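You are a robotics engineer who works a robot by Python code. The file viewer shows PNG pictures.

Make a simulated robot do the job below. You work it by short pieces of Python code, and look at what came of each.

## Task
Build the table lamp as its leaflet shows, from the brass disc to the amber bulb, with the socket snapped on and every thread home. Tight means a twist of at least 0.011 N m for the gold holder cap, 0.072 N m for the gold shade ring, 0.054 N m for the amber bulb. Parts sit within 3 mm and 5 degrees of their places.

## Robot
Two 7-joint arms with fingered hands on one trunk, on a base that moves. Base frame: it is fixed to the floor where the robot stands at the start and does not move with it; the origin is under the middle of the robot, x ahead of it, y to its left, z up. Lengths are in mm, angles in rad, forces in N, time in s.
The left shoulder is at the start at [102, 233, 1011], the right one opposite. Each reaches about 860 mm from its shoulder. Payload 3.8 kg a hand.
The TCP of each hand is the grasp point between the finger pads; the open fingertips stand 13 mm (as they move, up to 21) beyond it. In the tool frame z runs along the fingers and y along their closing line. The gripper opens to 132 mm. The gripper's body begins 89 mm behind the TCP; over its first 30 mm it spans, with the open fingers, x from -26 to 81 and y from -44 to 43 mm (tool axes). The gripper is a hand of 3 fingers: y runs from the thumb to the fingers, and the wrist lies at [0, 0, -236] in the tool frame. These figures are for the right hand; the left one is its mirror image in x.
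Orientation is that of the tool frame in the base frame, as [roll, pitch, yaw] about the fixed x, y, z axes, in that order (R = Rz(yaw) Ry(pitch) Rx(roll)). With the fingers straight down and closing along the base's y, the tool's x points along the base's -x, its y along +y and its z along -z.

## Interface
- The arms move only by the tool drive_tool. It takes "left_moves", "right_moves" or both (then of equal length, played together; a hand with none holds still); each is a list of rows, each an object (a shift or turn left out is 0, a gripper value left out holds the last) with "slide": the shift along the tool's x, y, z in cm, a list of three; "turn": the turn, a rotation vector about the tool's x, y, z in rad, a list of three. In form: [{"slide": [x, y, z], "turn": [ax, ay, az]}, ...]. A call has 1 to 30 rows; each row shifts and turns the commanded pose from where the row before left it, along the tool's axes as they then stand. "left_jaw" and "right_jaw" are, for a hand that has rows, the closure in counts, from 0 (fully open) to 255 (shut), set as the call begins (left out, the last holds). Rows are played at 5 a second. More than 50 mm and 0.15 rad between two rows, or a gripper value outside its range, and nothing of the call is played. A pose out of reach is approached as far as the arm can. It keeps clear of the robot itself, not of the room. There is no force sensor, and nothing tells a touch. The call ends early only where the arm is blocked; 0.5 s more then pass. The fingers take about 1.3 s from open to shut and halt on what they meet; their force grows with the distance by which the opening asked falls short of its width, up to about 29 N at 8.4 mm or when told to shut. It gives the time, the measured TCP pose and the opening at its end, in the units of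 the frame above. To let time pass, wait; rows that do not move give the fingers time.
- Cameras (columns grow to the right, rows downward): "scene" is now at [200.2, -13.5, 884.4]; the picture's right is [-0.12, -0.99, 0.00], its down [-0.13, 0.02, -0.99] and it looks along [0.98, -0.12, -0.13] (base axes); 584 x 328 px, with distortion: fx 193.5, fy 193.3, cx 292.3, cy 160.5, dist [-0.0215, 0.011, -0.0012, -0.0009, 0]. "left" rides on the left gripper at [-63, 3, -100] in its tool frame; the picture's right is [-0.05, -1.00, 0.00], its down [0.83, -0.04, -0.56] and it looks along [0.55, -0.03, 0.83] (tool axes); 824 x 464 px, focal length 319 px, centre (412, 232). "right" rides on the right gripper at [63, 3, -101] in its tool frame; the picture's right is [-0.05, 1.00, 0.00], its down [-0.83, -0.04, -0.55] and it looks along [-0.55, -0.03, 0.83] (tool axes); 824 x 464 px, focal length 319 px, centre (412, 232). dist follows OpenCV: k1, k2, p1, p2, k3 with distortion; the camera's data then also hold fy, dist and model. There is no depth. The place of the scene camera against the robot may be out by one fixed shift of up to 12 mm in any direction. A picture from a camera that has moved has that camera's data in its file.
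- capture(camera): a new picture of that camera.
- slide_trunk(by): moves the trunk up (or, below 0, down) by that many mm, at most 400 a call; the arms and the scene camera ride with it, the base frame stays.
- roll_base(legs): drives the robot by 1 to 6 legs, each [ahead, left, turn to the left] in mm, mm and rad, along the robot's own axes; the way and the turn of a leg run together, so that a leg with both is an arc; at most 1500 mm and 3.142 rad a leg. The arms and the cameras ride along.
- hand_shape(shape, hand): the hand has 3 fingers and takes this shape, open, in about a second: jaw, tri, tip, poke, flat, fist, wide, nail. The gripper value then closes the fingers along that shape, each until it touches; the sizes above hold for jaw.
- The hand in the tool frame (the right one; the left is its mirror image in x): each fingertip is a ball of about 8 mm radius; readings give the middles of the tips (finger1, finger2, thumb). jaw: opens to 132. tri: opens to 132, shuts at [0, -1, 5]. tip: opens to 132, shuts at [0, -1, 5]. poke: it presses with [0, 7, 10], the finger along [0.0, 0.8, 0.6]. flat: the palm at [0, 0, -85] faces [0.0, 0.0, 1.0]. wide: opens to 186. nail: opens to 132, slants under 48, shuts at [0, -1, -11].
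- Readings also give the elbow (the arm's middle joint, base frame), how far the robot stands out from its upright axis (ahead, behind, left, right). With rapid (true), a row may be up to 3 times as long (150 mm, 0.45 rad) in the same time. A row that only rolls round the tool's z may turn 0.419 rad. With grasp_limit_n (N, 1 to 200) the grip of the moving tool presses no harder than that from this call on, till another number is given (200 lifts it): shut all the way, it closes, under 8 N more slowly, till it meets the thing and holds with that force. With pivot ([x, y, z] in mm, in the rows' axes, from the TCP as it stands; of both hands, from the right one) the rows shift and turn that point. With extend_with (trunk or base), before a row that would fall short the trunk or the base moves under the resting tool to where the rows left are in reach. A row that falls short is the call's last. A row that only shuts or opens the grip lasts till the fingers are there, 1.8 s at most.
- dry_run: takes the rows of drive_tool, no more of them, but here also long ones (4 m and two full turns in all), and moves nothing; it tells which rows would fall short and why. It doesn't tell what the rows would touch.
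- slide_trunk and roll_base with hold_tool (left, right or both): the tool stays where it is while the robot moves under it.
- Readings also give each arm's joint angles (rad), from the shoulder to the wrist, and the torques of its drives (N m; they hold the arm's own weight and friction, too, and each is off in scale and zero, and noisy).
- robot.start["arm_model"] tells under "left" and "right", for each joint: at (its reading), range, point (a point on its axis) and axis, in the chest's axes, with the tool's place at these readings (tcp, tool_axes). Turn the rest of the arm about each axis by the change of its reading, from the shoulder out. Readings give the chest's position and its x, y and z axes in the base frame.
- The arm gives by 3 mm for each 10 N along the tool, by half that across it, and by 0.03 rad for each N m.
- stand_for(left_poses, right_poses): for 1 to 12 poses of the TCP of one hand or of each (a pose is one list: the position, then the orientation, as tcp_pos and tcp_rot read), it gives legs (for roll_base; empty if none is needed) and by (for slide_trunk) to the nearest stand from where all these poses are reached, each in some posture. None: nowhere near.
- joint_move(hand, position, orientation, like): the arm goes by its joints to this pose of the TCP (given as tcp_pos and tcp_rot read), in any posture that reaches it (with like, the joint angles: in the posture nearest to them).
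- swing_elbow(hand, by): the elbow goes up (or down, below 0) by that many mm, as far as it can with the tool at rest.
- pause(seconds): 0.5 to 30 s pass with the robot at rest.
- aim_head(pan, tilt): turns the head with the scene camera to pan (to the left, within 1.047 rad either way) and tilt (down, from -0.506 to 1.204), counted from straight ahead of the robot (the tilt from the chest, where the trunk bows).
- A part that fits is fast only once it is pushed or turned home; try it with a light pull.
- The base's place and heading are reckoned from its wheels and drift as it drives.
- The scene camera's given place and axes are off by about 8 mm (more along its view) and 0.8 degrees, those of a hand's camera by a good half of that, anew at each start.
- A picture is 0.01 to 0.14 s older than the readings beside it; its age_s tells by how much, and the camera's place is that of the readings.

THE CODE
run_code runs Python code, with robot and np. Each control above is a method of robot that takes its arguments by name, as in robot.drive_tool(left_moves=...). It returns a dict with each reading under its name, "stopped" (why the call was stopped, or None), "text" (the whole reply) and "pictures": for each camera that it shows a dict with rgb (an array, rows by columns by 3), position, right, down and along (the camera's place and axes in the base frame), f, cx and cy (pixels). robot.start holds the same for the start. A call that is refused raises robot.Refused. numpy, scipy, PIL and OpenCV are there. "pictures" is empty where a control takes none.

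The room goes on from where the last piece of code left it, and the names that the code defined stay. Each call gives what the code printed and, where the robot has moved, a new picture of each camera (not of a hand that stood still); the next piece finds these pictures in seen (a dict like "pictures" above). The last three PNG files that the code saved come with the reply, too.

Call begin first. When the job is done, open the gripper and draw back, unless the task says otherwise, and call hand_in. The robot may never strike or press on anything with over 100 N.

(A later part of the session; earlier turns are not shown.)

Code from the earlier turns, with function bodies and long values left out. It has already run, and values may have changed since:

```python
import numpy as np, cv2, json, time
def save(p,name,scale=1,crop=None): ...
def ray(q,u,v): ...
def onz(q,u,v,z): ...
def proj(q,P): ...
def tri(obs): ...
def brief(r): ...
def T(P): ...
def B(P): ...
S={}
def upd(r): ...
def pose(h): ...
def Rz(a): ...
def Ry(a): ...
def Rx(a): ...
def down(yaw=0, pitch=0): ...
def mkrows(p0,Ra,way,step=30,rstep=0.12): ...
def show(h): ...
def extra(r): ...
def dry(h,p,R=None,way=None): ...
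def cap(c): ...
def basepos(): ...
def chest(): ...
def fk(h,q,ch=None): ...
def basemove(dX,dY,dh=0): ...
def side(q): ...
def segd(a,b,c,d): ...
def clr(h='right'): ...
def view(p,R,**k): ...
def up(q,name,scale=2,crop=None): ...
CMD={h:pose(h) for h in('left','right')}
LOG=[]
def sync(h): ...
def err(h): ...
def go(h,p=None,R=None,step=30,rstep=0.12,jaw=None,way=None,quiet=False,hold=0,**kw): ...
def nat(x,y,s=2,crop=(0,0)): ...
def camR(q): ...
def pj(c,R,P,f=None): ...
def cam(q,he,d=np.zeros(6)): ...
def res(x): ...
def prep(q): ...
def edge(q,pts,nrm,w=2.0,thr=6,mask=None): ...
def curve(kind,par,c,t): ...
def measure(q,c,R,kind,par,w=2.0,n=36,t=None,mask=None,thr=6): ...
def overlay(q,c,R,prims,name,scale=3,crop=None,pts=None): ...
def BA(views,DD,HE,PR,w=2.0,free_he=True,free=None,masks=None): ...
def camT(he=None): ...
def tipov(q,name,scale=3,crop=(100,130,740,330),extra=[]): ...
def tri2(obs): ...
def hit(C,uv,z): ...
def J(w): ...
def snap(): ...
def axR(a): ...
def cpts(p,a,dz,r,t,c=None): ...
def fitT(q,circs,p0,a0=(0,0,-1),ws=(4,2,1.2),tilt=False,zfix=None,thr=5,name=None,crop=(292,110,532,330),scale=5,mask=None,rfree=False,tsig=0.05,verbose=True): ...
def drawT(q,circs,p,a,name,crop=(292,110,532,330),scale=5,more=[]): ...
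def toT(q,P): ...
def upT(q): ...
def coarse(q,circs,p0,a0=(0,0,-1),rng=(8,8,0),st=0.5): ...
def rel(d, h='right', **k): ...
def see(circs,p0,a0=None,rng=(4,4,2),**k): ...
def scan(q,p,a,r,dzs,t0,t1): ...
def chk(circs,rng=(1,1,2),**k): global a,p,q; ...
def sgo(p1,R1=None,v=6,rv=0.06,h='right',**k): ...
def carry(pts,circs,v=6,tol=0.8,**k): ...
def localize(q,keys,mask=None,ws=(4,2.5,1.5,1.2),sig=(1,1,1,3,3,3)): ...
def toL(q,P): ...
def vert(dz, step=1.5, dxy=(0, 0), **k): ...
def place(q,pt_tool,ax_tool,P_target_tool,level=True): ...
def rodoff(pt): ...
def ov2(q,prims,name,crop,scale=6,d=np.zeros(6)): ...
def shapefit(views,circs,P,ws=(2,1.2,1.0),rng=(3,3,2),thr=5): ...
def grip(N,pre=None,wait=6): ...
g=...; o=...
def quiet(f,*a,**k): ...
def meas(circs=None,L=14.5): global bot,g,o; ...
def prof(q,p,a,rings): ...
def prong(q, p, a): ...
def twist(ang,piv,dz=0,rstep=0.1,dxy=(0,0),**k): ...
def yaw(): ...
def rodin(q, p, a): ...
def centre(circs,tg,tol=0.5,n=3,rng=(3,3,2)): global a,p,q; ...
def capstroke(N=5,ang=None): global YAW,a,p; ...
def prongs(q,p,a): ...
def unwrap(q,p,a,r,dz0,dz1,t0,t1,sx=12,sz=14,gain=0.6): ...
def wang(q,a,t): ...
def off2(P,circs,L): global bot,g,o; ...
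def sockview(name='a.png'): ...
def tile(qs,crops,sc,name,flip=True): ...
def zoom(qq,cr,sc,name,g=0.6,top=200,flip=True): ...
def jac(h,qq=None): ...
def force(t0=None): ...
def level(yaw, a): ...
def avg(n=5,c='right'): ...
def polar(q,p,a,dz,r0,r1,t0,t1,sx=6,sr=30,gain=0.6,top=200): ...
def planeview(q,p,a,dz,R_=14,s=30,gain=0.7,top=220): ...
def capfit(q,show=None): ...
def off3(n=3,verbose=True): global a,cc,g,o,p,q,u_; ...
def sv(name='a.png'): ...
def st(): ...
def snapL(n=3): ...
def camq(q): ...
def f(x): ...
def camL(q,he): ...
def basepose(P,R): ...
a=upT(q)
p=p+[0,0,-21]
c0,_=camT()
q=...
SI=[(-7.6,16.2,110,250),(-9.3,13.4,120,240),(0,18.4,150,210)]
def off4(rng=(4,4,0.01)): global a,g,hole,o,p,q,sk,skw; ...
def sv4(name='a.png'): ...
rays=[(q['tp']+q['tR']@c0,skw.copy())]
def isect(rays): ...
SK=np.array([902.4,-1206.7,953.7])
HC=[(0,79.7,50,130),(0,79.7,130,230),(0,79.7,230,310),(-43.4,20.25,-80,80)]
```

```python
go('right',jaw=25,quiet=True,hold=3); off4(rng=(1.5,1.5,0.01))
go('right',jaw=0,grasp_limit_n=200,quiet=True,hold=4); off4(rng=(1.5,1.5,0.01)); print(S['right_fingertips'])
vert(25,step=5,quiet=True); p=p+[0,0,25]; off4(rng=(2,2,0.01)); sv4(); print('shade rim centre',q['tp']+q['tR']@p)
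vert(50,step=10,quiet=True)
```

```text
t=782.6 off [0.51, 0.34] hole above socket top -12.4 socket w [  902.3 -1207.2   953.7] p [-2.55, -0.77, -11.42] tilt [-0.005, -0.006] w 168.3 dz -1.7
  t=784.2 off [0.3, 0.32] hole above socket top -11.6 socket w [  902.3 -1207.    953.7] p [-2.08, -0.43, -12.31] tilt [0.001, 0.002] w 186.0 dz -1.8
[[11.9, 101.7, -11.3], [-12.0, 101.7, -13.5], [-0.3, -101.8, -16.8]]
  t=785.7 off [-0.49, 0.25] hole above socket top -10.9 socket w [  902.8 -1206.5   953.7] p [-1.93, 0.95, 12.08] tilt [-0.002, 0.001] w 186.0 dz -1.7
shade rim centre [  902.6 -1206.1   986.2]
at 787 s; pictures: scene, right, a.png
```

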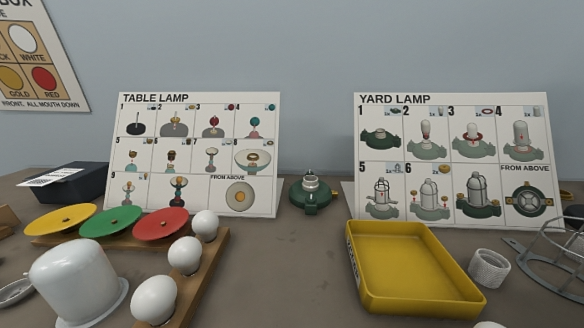

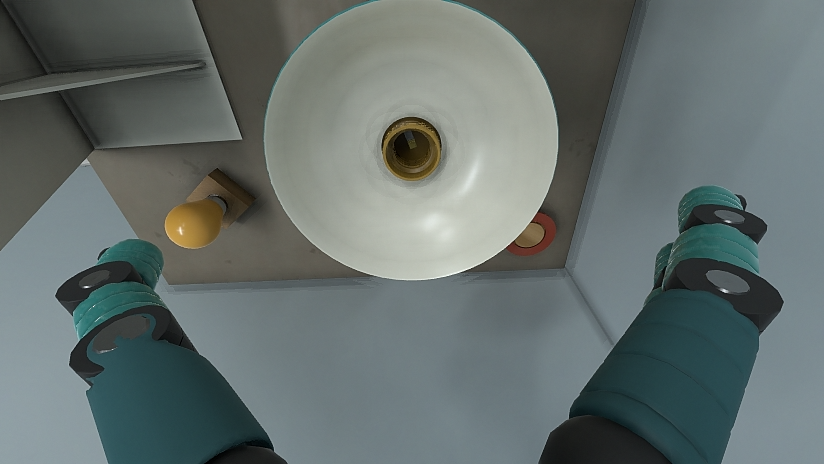

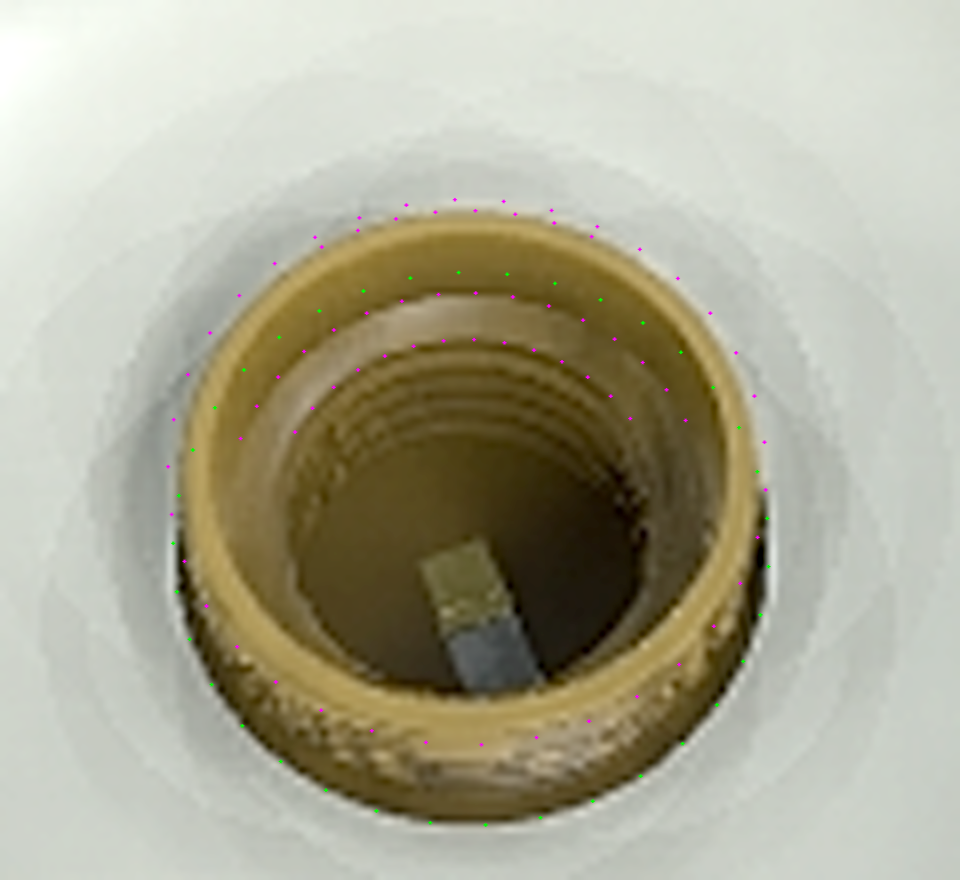

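```python
LAMP=np.array([903.,-1207.5])
th=np.linspace(0,2*np.pi,72,endpoint=False)
def ringpts(c,r,z): return np.c_[c[0]+r*np.cos(th),c[1]+r*np.sin(th),z+0*th]
def quad(a,b,c,d,n=25):
    u,v=np.meshgrid(np.linspace(0,1,n),np.linspace(0,1,n)); u=u.ravel()[:,None]; v=v.ravel()[:,None]
    a,b,c,d=map(np.array,(a,b,c,d)); return (a*(1-u)+b*u)*(1-v)+(d*(1-u)+c*u)*v
OB={'shade':np.vstack([ringpts(LAMP,r,z) for r,z in [(81,986),(76,975),(66,962),(50,950),(30,942),(60,986),(30,986)]]),
    'stem':np.vstack([ringpts(LAMP,26,z) for z in range(790,945,10)]+[ringpts(LAMP,r,785) for r in (45,66)]),
    '3light':quad((650,-835,1030),(650,-1250,1030),(495,-1250,758),(495,-835,758),45),
    'yard':np.vstack([quad((1045,-1104,1025),(1045,-700,1025),(892,-700,758),(892,-1104,758),40),quad((892,-1104,760),(1085,-1104,760),(1085,-1000,760),(892,-1000,760),15)]),
    'bulb':np.vstack([ringpts((639.5,-1326.5),r,z) for r,z in [(5,868),(22,858),(30,837),(22,810)]]),
    'gasket':np.vstack([ringpts((1060,-1396),r,782) for r in (20,38)])}
def segdist(P,a,b):
    d=b-a; t=np.clip((P-a)@d/max(d@d,1e-9),0,1); return np.linalg.norm(P-a-t[:,None]*d,axis=1).min()
def caps_of(P,R,tp,open_=40):
    return {'upper':(P[1],P[3],52),'fore':(P[3],P[5],38),'wrist':(P[5],P[5],41),'hand':(P[5],tp-105*R[:,2],40),'handY':(tp+R@[0,-28,-110],tp+R@[0,28,-110],30),
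            'cam':(tp+R@[30,0,-125],tp+R@[78,3,-115],24),'f1':(tp+R@[0,open_+10,-45],tp+R@[0,open_,0],20),'f2':(tp+R@[0,-open_-10,-45],tp+R@[0,-open_,0],12)}
def clear(P=None,R=None,tp=None,lim=70,verbose=True,skip=()):
    if P is None: P,_=fk('right',S['right_joint angles']); tp,R=pose('right')
    out=[]
    for k,(a_,b_,r) in caps_of(P,R,tp,S['right_grip_width']/2+8).items():
        for n,O in OB.items():
            if n not in skip: out.append((segdist(O,a_,b_)-r,k,n))
        out.append((min(a_[1],b_[1])+1490-r,k,'wallY')); out.append((1155-max(a_[0],b_[0])-r,k,'wallX'))
    out.sort()
    if verbose: print('   E',P[3],'W',P[5],' '.join('%s/%s %.0f'%(k,n,d) for d,k,n in out if d<lim))
    return out[0][0]
go('right',[880,-1150,1090],down(-1.57),step=20,quiet=True); upd(robot.hand_shape(shape='tip',hand='right')); print(S['right_fingertips'])
for j in (150,200,255):
    go('right',jaw=j,quiet=True,hold=5); upd(robot.pause(seconds=0.5)); print(j,S['right_grip_width'],S['right_fingertips'])
up(snap(),'a.png',1.5)
go('right',[830,-950,1090],step=25,quiet=True); clear()
```

```text
[[11.8, 74.4, 5.0], [-12.0, 75.1, 5.0], [0.1, -75.7, 3.5]]
150 53.9 [[12.2, 34.6, 4.9], [-11.6, 35.6, 5.6], [-0.3, -36.9, 4.8]]
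200 28.5 [[11.3, 21.9, 5.2], [-11.7, 21.8, 5.2], [0.3, -23.1, 3.5]]
255 0.1 [[12.1, 2.9, 3.8], [-12.2, 1.4, 4.1], [0.0, 0.3, 0.7]]
   E [  575.5 -1096.9  1295.3] W [ 832.6 -947.3 1324.7]
at 801 s; pictures: scene, right, a.png
```

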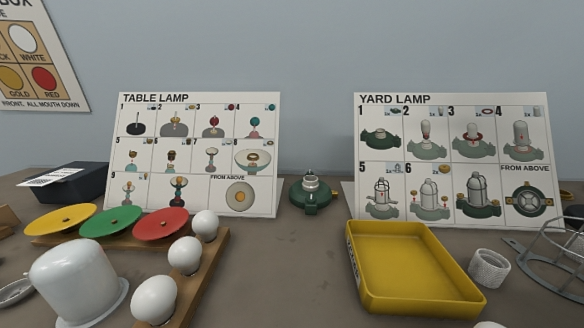

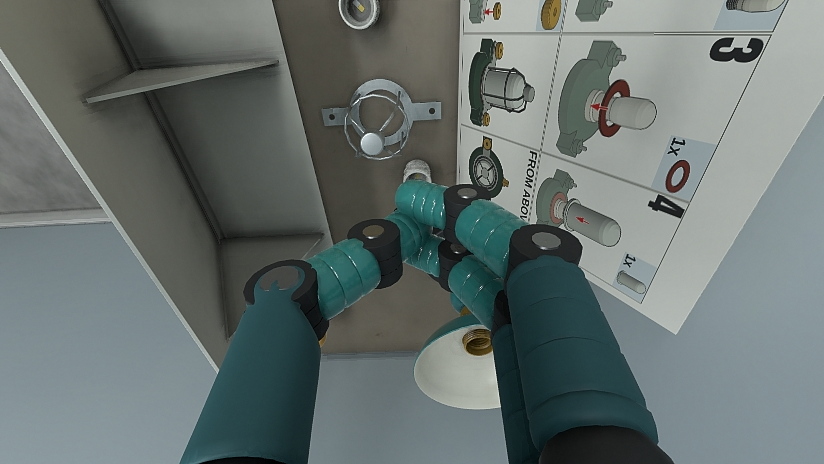

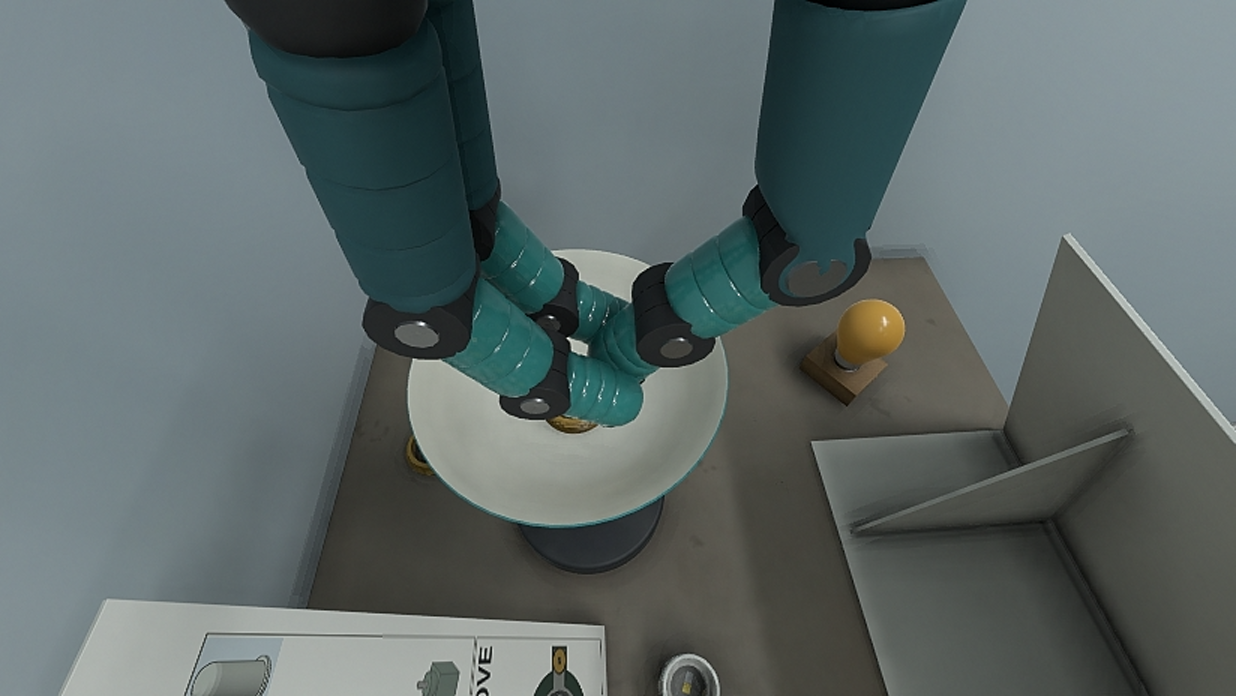

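```python
upd(robot.hand_shape(shape='jaw',hand='right'))
basemove(5,-250); sync('left'); sync('right'); print(CMD['left'][0],CMD['right'][0]); clear()
go('right',way=[(np.array([870,-1205,1080.]),down(-0.4)),(np.array([903,-1208,1060.]),down(0.785))],step=20,rstep=0.12); clear()
upd(robot.hand_shape(shape='wide',hand='right')); upd(robot.pause(seconds=0.5))
HCF=[(0,79.7),(-43.4,20.25,-80,80)]
q=avg(3); a=upT(q); p=coarse(q,HCF,toT(q,np.array([903,-1207.5,985.5])),a,(8,8,2)); p,a=fitT(q,HCF,p,a,ws=(2,1.2)); print(q['tp']+q['tR']@p); drawT(q,HCF,p,a,'a.png',(112,100,712,464),2.5)
dry('right',None,way=[(np.array([903,-1208,1015.]),down(0.785)),(np.array([790,-1350,1015.]),down(0.785)),(np.array([790,-1350,790.]),down(0.785))])
```

```text
base (array([ 342.1, -862.3,    0. ]), 0.3710000000000001) [438.0, 280.0, 614.0, 610.0] 806.7
[ 534.8 -393.9 1080.4] [  839.8 -1197.8  1089.3]
   E [  583.9 -1346.   1295.5] W [  841.  -1196.4  1325. ] 
right t=811.3 p [  904.1 -1209.7  1059.8] err [ 1.1 -1.7 -0.2] rerr(mrad) [5.4 2.5 1.6] w 132.0 q [1.098, 1.775, -0.782, 1.566, 1.813, -1.679, -1.834]
   E [  636.3 -1334.2  1256.8] W [  906.1 -1211.4  1295.7] f1/shade 55 f2/shade 62
  fit p [1.69, 0.84, 73.02] axis [-0.002, 0.006, -1.0] r  [(0, 52, 0.23), (1, 27, 0.32)]
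[  902.2 -1209.9   987. ]
every row is in reach
right fingertips at the last pose, as now bent (base frame): [[1458.0, -178.0, 803.0], [1454.0, -154.0, 803.0], [1658.0, -134.0, 807.0]]
at 813 s; pictures: scene, right, left, a.png
```

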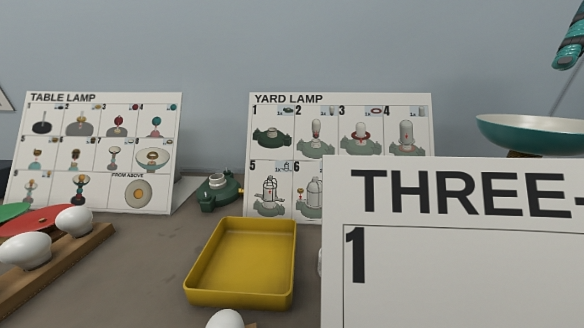

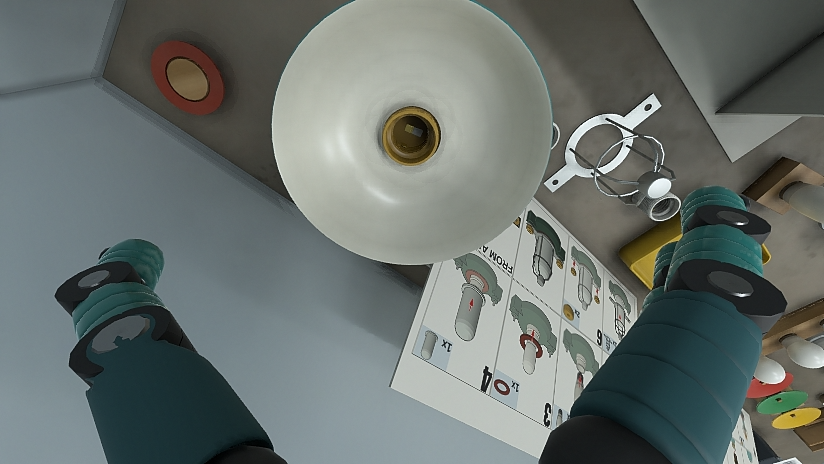

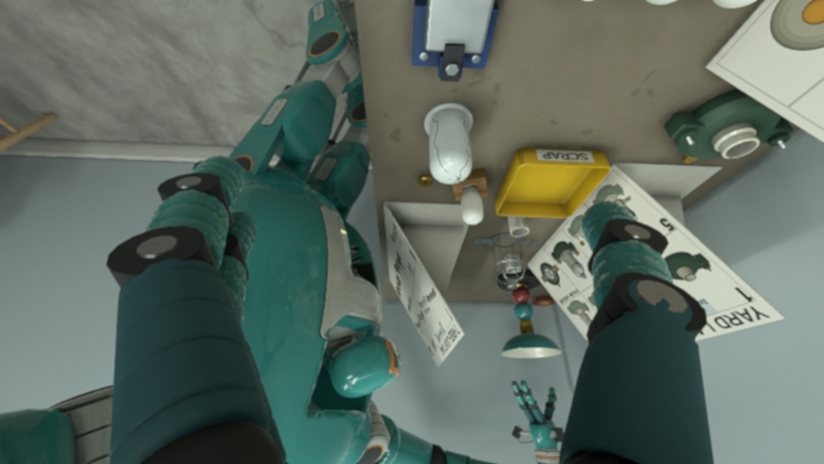

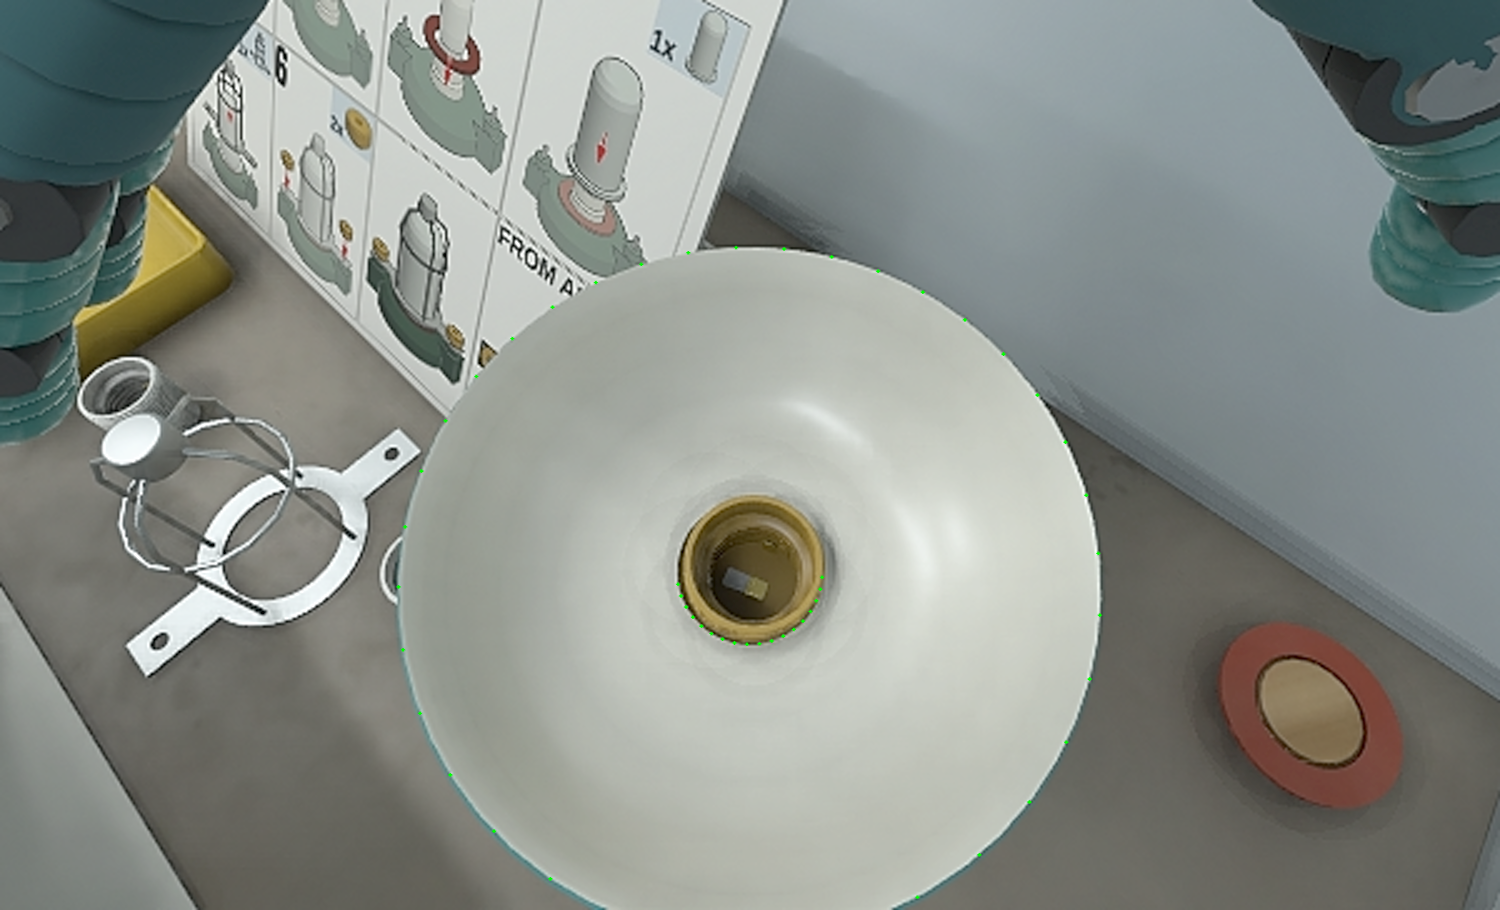

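```python
PW=q['tp']+q['tR']@p
sgo(PW+[0,0,10],v=7,quiet=True); q=snap(); p=toT(q,PW); a=upT(q); centre(HC,np.array([-0.5,0,10.]),tol=1.0,n=1)
sgo(CMD['right'][0]+[0,0,-21],v=4,quiet=True); p=p+[0,0,-21]; centre(HC,np.array([-0.7,0,-11.]),tol=0.6,n=3)
SK=q['tp']+q['tR']@p+[0,0,953.7-985.5]
go('right',jaw=22,quiet=True,hold=2); grip(9); off4(rng=(2,2,0.01))
for i in range(8):
    vert(2.0,dxy=np.clip(o[:2]*0.4,-0.5,0.5),quiet=True,hold=1); off4(rng=(1.5,1.5,0.01))
    if p[2]>-7.5 or abs(a[0])>0.06: break
sv4()
```

```text
centred [-0.17, 0.35, 9.59]
  centred [-0.93, 0.13, -11.22]
  grip 158.7 [[13.1, 87.3, -2.8], [-11.6, 87.8, -2.1], [0.6, -87.3, -3.9]]
  t=823.3 off [2.82, -0.99] hole above socket top -12.0 socket w [  901.9 -1212.    955.4] p [-0.87, 0.04, -10.06] tilt [0.002, -0.001] w 158.7 dz 1.0
  t=824.6 off [0.96, 0.83] hole above socket top -8.4 socket w [  901.6 -1211.4   955.4] p [-0.94, 0.21, -9.64] tilt [-0.008, -0.0] w 158.6 dz 3.1
  t=825.3 off [-2.33, -0.01] hole above socket top -9.6 socket w [  902.9 -1208.    955.4] p [-0.98, -0.07, -9.54] tilt [-0.013, 0.003] w 158.1 dz -0.0
  t=826.0 off [2.74, -0.04] hole above socket top -7.7 socket w [  902.4 -1212.    955.4] p [-0.97, 0.11, -9.46] tilt [-0.012, 0.001] w 158.1 dz -0.1
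  t=826.8 off [-2.48, 3.94] hole above socket top -7.1 socket w [  902.1 -1207.2   955.4] p [-1.03, 0.23, -9.51] tilt [-0.011, 0.002] w 158.9 dz -1.5
  t=827.5 off [1.14, 0.21] hole above socket top -4.6 socket w [  901.4 -1210.5   955.4] p [-1.05, 0.03, -9.59] tilt [-0.014, 0.003] w 159.1 dz -1.1
  t=828.4 off [-1.16, 0.88] hole above socket top -1.2 socket w [  903.8 -1209.2   955.4] p [-0.98, 0.05, -9.62] tilt [-0.013, 0.003] w 159.1 dz 0.3
  t=829.3 off [-1.72, -0.19] hole above socket top 2.1 socket w [  904.7 -1209.1   955.4] p [-1.12, 0.11, -9.64] tilt [-0.014, 0.004] w 159.1 dz 1.6
  t=829.9 off [-2.27, 1.83] hole above socket top 4.2 socket w [  902.1 -1206.9   955.4] p [-1.14, 0.12, -9.64] tilt [-0.017, 0.004] w 159.1 dz 1.7
at 830 s; pictures: scene, right, a.png
```

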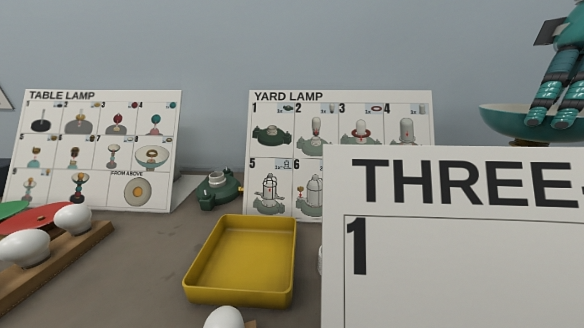

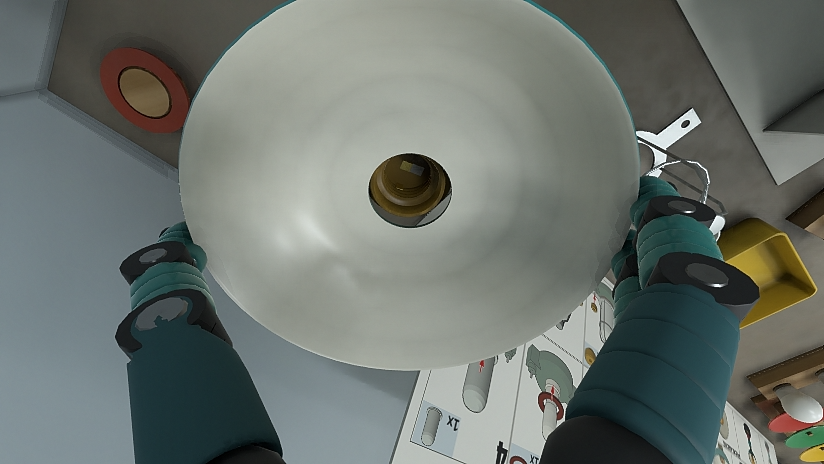

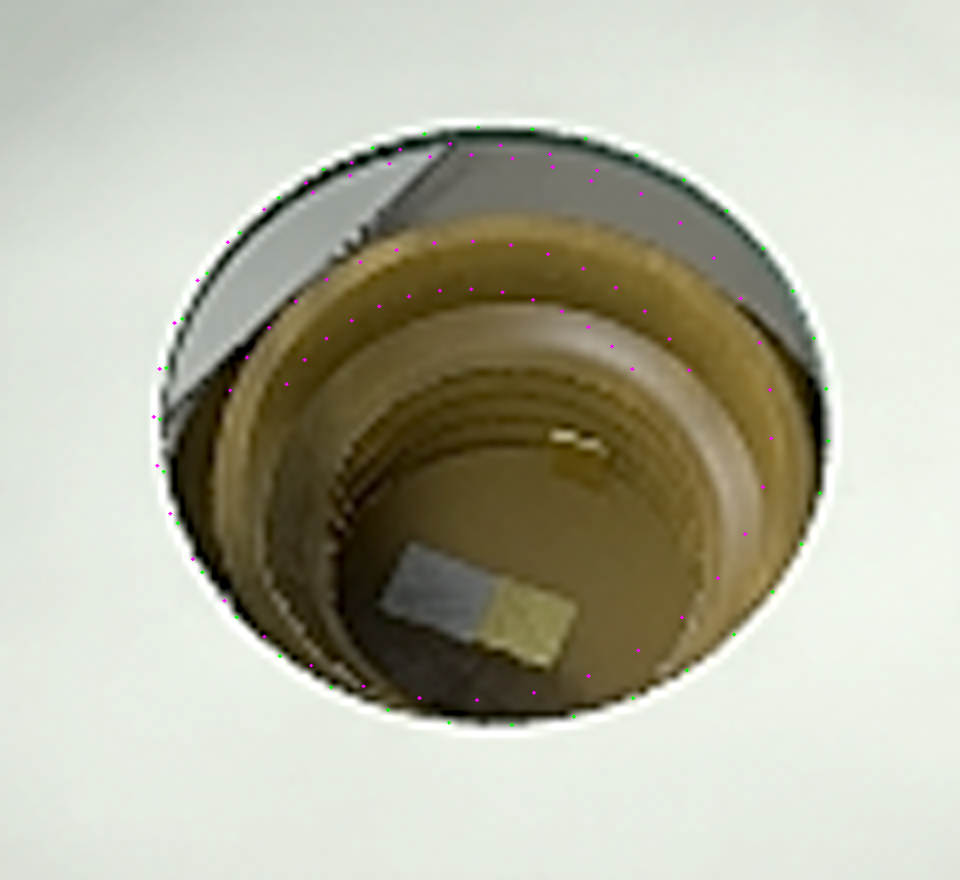

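```python
HC=[(0,79.7,50,130),(0,79.7,130,230),(0,79.7,230,310),(-43.4,20.25)]
vert(20,step=5,quiet=True)
for P_ in ([790,-1350,1012],[790,-1350,920],[790,-1350,850],[790,-1350,806]):
    sgo(P_,v=10,quiet=True); chk(HC,rng=(2,2,2)); m=clear(skip=('shade',))
    if m<20: print('tight'); break
up(q,'a.png',1.5)
```

```text
t=837.5 w=159.1 z=1012.2 [-1.15, 0.19, -9.44] [-0.016, 0.01, -1.0] [[13.1, 87.3, -2.8], [-11.6, 87.8, -2.1], [0.6, -87.3, -3.9]]
   E [  508.7 -1344.5  1343.9] W [  792.1 -1352.3  1249. ] f2/wallY 58 cam/wallY 62 f1/3light 63
  t=841.0 w=160.4 z=919.9 [-1.13, -0.35, -9.44] [-0.002, 0.008, -1.0] [[12.6, 86.0, -3.6], [-12.6, 86.6, -2.8], [0.0, -88.7, -4.2]]
   E [  541.4 -1351.2  1318.9] W [  792.  -1351.   1155.8] f2/wallY 60 cam/wallY 64
  t=843.8 w=158.4 z=850.9 [-1.11, -0.03, -8.94] [0.008, 0.003, -1.0] [[12.5, 86.7, -2.9], [-12.6, 86.6, -2.8], [-0.3, -88.1, -4.0]]
   E [  571.6 -1355.3  1288.3] W [  791.8 -1352.3  1086.1] f1/bulb 48 f2/wallY 58 cam/wallY 61
  t=845.6 w=158.8 z=806.2 [-1.24, -0.13, -8.98] [0.009, 0.004, -1.0] [[12.5, 86.7, -2.9], [-12.6, 86.6, -2.8], [-0.3, -88.1, -4.0]]
   E [  591.1 -1356.5  1262.2] W [  793.1 -1353.2  1041.8] f1/bulb 45 f2/wallY 57 cam/wallY 60
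at 846 s; pictures: scene, right, a.png
```

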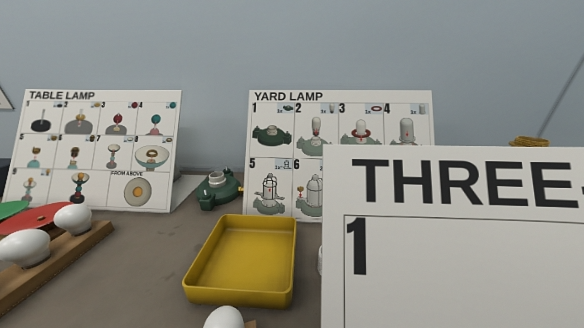

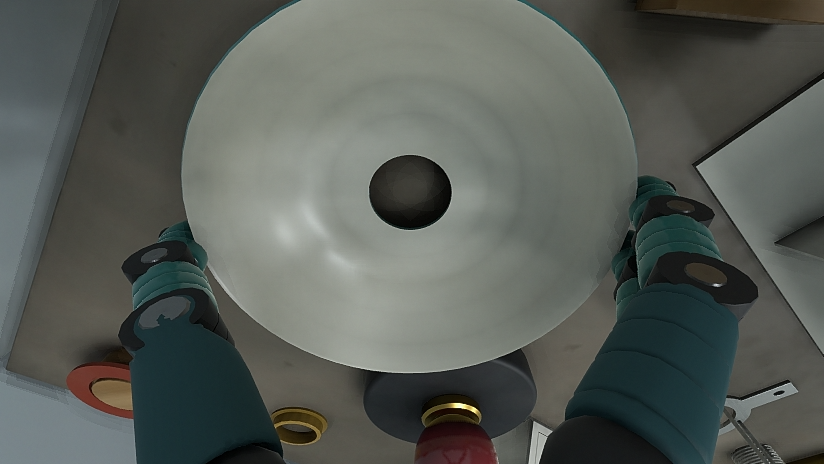

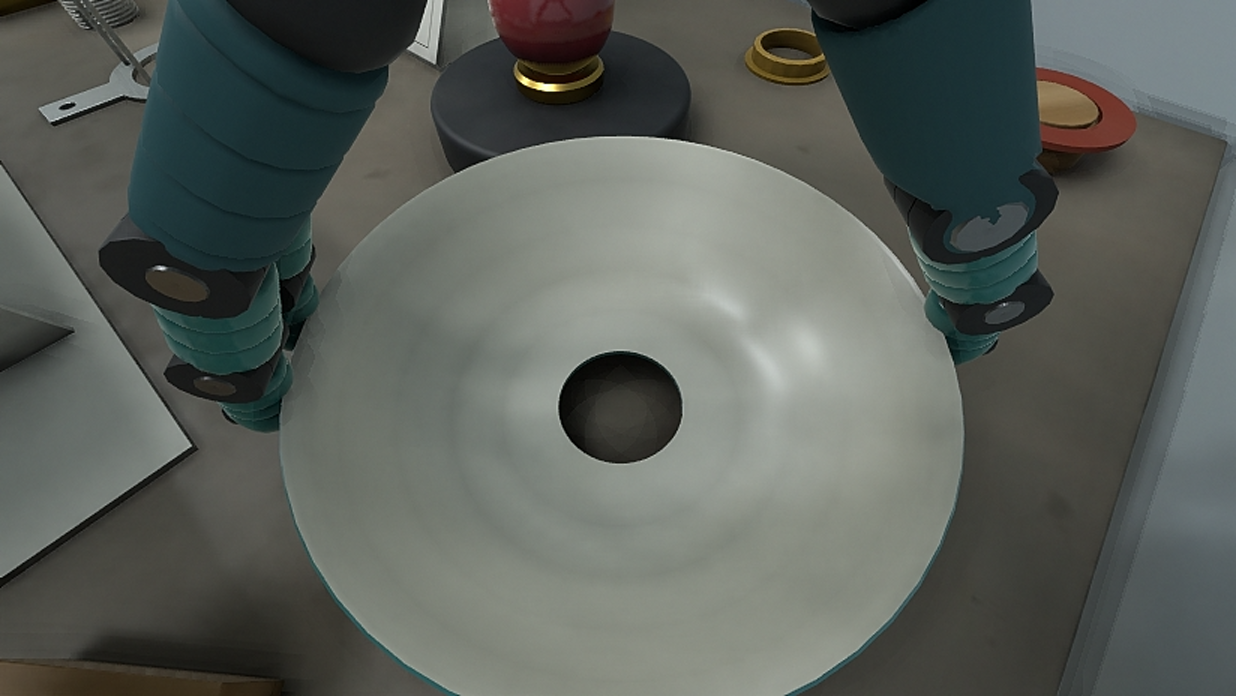

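```python
vert(-8,step=2,quiet=True)
for i in range(5):
    vert(-1.5,quiet=True,hold=1); quiet(chk,HC); dz=pose('right')[0][2]-CMD['right'][0][2]; print('rim',q['tp']+q['tR']@p,'p',p,'dz %.1f'%dz)
    if dz>1.8 or p[2]<-10: break
go('right',jaw=25,quiet=True,hold=3); go('right',jaw=0,grasp_limit_n=200,quiet=True,hold=4); chk(HC,rng=(3,3,3)); SHP=q['tp']+q['tR']@p; print(SHP)
vert(30,step=6,quiet=True); vert(90,step=15,quiet=True); upd(robot.hand_shape(shape='jaw',hand='right')); go('right',jaw=J(75),quiet=True,hold=2)
OB['shade']=np.vstack([ringpts(SHP,r,z) for r,z in [(81,804),(60,804),(30,804)]]); OB['stem']=np.vstack([OB['stem'],ringpts(LAMP,20,954)]); clear()
for l in LOG:
    if l[0]=='right' and l[1][0]>960 and l[1][2]<900: print(np.round(l[1],1),np.round(l[2][:,2],2).tolist(),np.round(l[2][:,0],2).tolist(),l[4])
```

```text
rim [  792.6 -1350.2   805.5] p [-1.2 -0.5 -8.7] dz 0.3
rim [  792.6 -1350.3   805. ] p [-1.2 -0.4 -8.7] dz 1.3
rim [  793.9 -1349.6   802. ] p [-1.1 -0.4 -8.8] dz -0.3
rim [  794.  -1349.5   801.8] p [-1.2 -0.4 -9. ] dz 0.8
rim [  793.6 -1349.7   802.9] p [-1.1 -0.3 -9.6] dz 2.8
  t=852.4 w=185.3 z=789.7 [-1.01, -0.39, -12.12] [0.0, 0.005, -1.0] [[11.9, 100.8, -12.0], [-12.3, 103.0, -12.5], [0.5, -101.9, -15.0]]
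[  792.6 -1349.6   801.8]
   E [  544.1 -1354.4  1315.8] W [  790.5 -1351.6  1146.6] cam/wallY 62
[ 1049.1 -1169.9   847.2] [0.19, 0.16, -0.97] [-0.74, -0.62, -0.25] [1.164, 1.297, -1.304, 0.981, 1.874, -1.028, -2.051]
[ 1051.1 -1173.2   811.8] [0.19, 0.16, -0.97] [-0.74, -0.62, -0.25] [1.108, 1.223, -1.286, 0.88, 1.881, -0.99, -2.112]
[ 1050.9 -1172.7   788.2] [0.19, 0.16, -0.97] [-0.74, -0.62, -0.25] [1.077, 1.176, -1.274, 0.827, 1.883, -0.965, -2.142]
[ 1051.  -1173.2   788.1] [0.19, 0.16, -0.97] [-0.74, -0.62, -0.25] [1.077, 1.175, -1.274, 0.824, 1.883, -0.965, -2.143]
[ 1051.  -1173.2   788.1] [0.19, 0.16, -0.97] [-0.74, -0.62, -0.25] [1.077, 1.175, -1.274, 0.824, 1.883, -0.963, -2.143]
[ 1051.  -1173.2   798.1] [0.19, 0.16, -0.97] [-0.74, -0.62, -0.25] [1.087, 1.197, -1.271, 0.855, 1.874, -0.977, -2.122]
[ 1035. -1185.   870.] [0.19, 0.16, -0.97] [-0.74, -0.62, -0.25] [1.152, 1.389, -1.281, 1.084, 1.873, -1.045, -2.03]
at 859 s; pictures: scene, right
```

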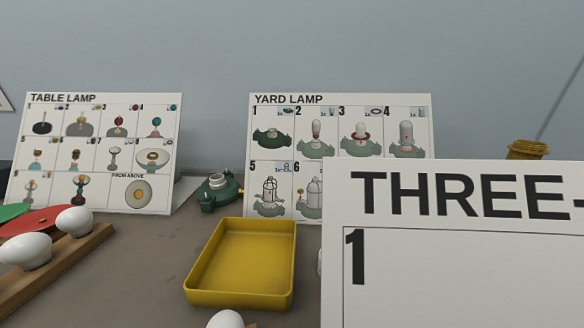

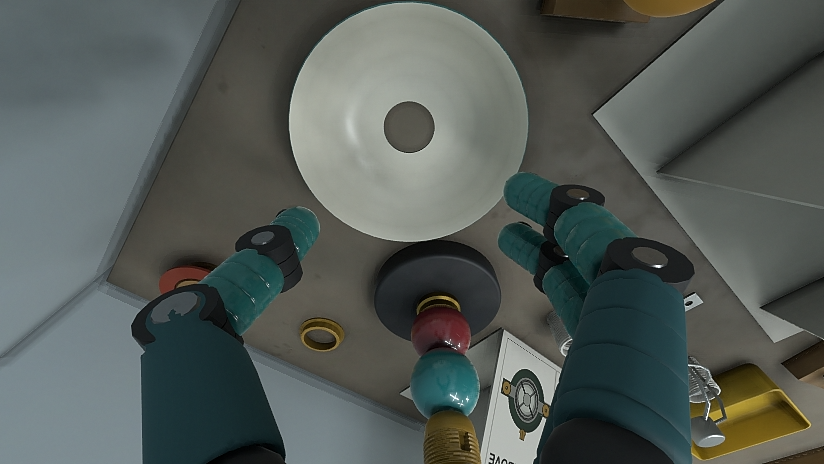

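```python
RG=np.array([1049.8,-1259.4,768.6])
def handclear(tp,R):
    P=np.zeros((8,3)); P[5]=tp-236*R[:,2]; P[1]=[461,-1073,1176]; P[3]=(P[1]+P[5])/2+[0,-30,40]
    return clear(P,R,tp)
for yw,pt in [(0.2,0.0),(0.2,0.08),(0.2,0.12),(0.2,0.16),(0.4,0.12),(0.4,0.16)]:
    R=down(yw,pt); print(yw,pt); handclear(RG+[0,0,4],R)
    p0,Ra=pose('right'); r=robot.dry_run(right_moves=mkrows(p0,Ra,[(np.array([850,-1340,1000.]),down(0.5)),(np.array([1030,-1300,900.]),R),(RG+[0,0,2],R)],200,0.6)); print('    ',r['text'].split('\n')[0][:300])
```

```text
0.2 0.0
   E [  755.4 -1196.2  1132.3] W [ 1049.8 -1259.4  1008.6] f2/gasket 39 cam/stem 45 f1/stem 51 wrist/wallX 64 upper/3light 65 fore/stem 65 hand/wallX 65 fore/wallX 67 handY/wallX 70
     right hand would fall short: row 4 (row 4: the arm is stretched; short by 80.0 mm and 0.0 rad; the last pose is in reach with the trunk moved by -150.0 mm; with extend_with the robot looks for a place from which the rows are in reach)
0.2 0.08
   E [  746.2 -1198.1  1131.9] W [ 1031.3 -1263.1  1007.8] f2/gasket 39 cam/stem 40 f1/stem 50 fore/stem 60 upper/3light 63
     right hand would fall short: row 4 (row 4: the arm is stretched; short by 12.0 mm and 0.0 rad; the last pose is in reach with the trunk moved by -100.0 mm; with extend_with the robot looks for a place from which the rows are in reach)
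0.2 0.12
   E [  741.6 -1199.   1131.5] W [ 1022.1 -1265.   1006.9] cam/stem 38 f2/gasket 38 f1/stem 49 fore/stem 57 upper/3light 63
     every row is in reach
0.2 0.16
   E [  737.  -1199.9  1130.8] W [ 1013.  -1266.9  1005.6] cam/stem 36 f2/gasket 38 f1/stem 48 fore/stem 54 upper/3light 62 hand/stem 66
     every row is in reach
0.4 0.12
   E [  742.4 -1201.7  1131.5] W [ 1023.8 -1270.4  1006.9] f1/stem 40 f2/gasket 41 cam/stem 55 fore/stem 59 upper/3light 63
     every row is in reach
0.4 0.16
   E [  738.1 -1203.5  1130.8] W [ 1015.2 -1274.   1005.6] f1/stem 39 f2/gasket 41 cam/stem 54 fore/stem 56 upper/3light 62 handY/stem 68
     every row is in reach
at 859 s; pictures: scene
```

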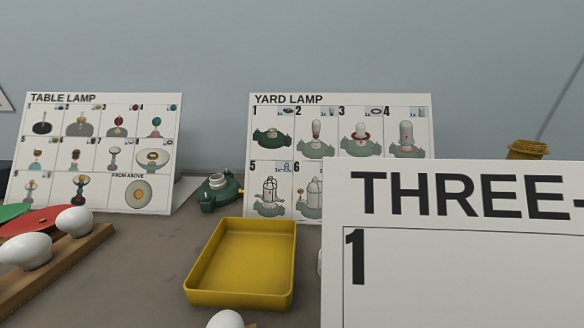

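```python
RR=down(0.3,0.16)
for P_,R_ in [([850,-1345,960],down(0.5)),([960,-1340,940],down(0.4,0.1)),([1025,-1290,890],RR),([1042,-1262,830],RR)]:
    sgo(P_,R_,v=15,quiet=True); m=clear()
    if m<20: break
print(S['right_joint angles'],chest()[0]); G1=avg(4); up(G1,'a.png',1.5)
sgo(RG+[-3,-1,28],v=6,quiet=True); clear(); G2=avg(4); zoom(G2,(340,200,500,340),7,'b.png',0.7,170)
```

```text
E [  570.4 -1354.   1296.3] W [  852.  -1346.1  1196.2] 
   E [  645.4 -1333.3  1227.3] W [  939.3 -1349.9  1175. ] f1/stem 51
   E [  696.3 -1292.7  1177.3] W [  990.1 -1301.7  1122.3] f1/stem 59
   E [  718.6 -1264.8  1142.3] W [ 1006.5 -1274.1  1062.3] cam/stem 44 f1/stem 54 f2/gasket 58 handY/stem 62 upper/3light 68 hand/stem 69
[1.072, 1.314, -1.164, 0.805, 1.789, -1.129, -1.822] [ 336.2 -864.3 1173.2]
   E [  729.  -1243.1  1117.7] W [ 1013.4 -1270.8  1029.5] cam/stem 45 f2/gasket 45 f1/stem 47 upper/3light 50 handY/stem 69
at 872 s; pictures: scene, right, a.png, b.png
```

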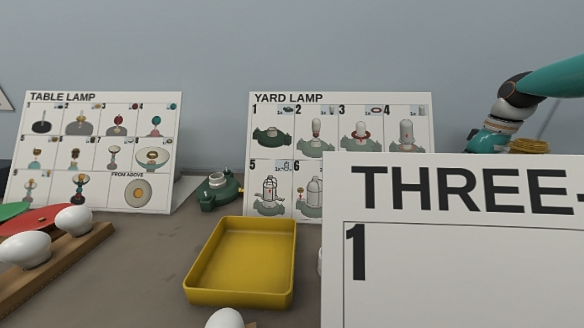

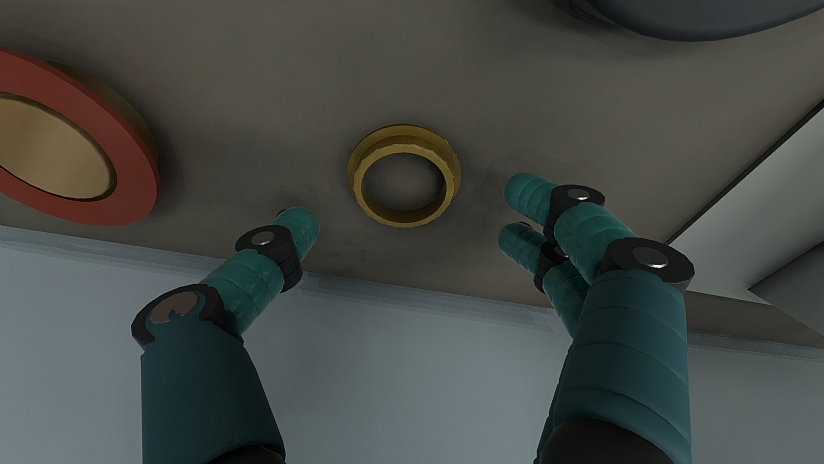

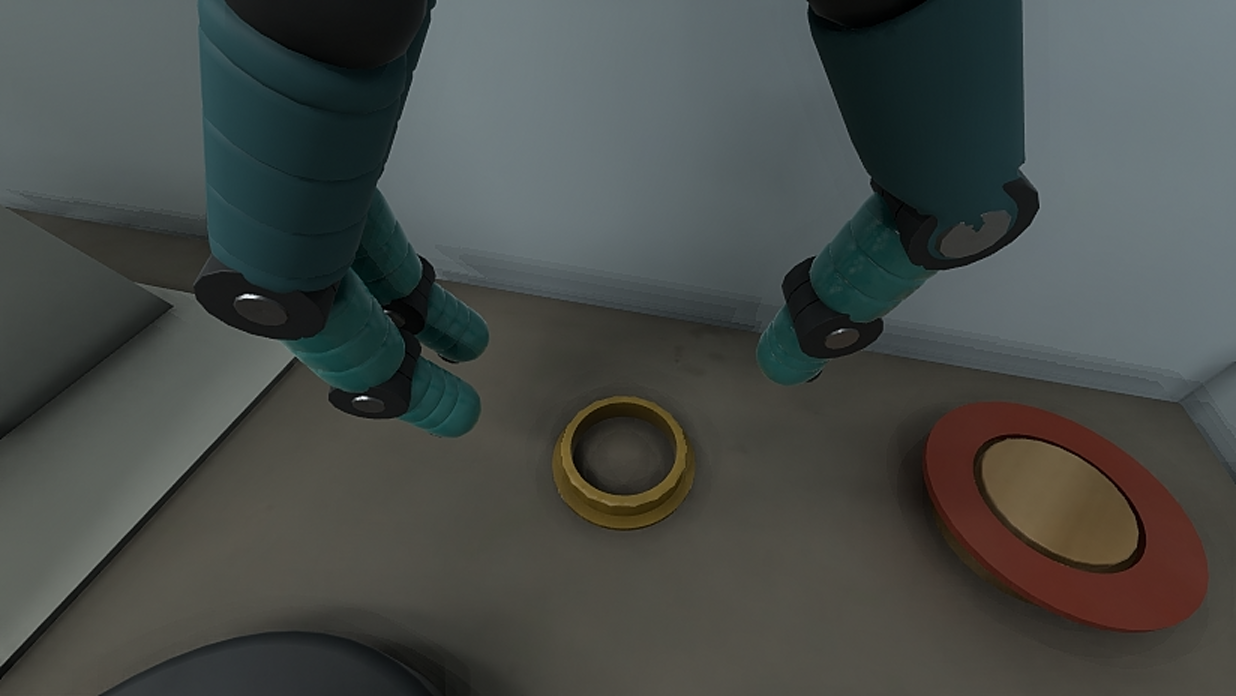

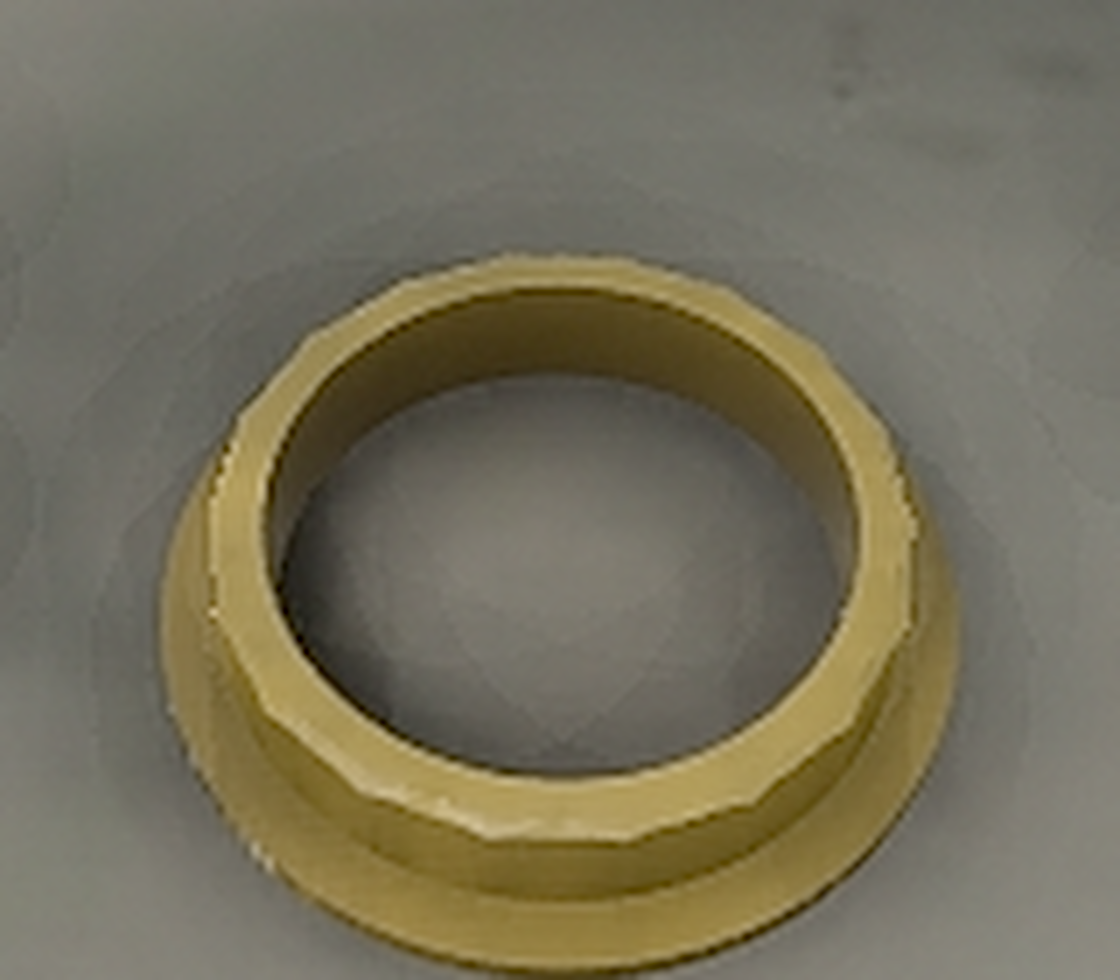

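```python
RC0=[(0,19.4),(-10,19.4,120,240),(-8.3,26.8,-100,100),(-8.3,22.2,-50,50)]
PRG,RGC,ps=shapefit([G1,G2],RC0,RG,rng=(5,5,3),thr=4); q=G2; p=ps[1]; a=upT(q); drawT(q,RGC,p,a,'a.png',(340,200,500,350),7)
```

```text
P [1052.16, -1261.33, 763.68] shape [[0.0, 20.2], [-10.9, 20.57], [-9.22, 28.07], [-8.9, 23.94]] rms 0.19077037834607957
at 872 s; pictures: a.png
```

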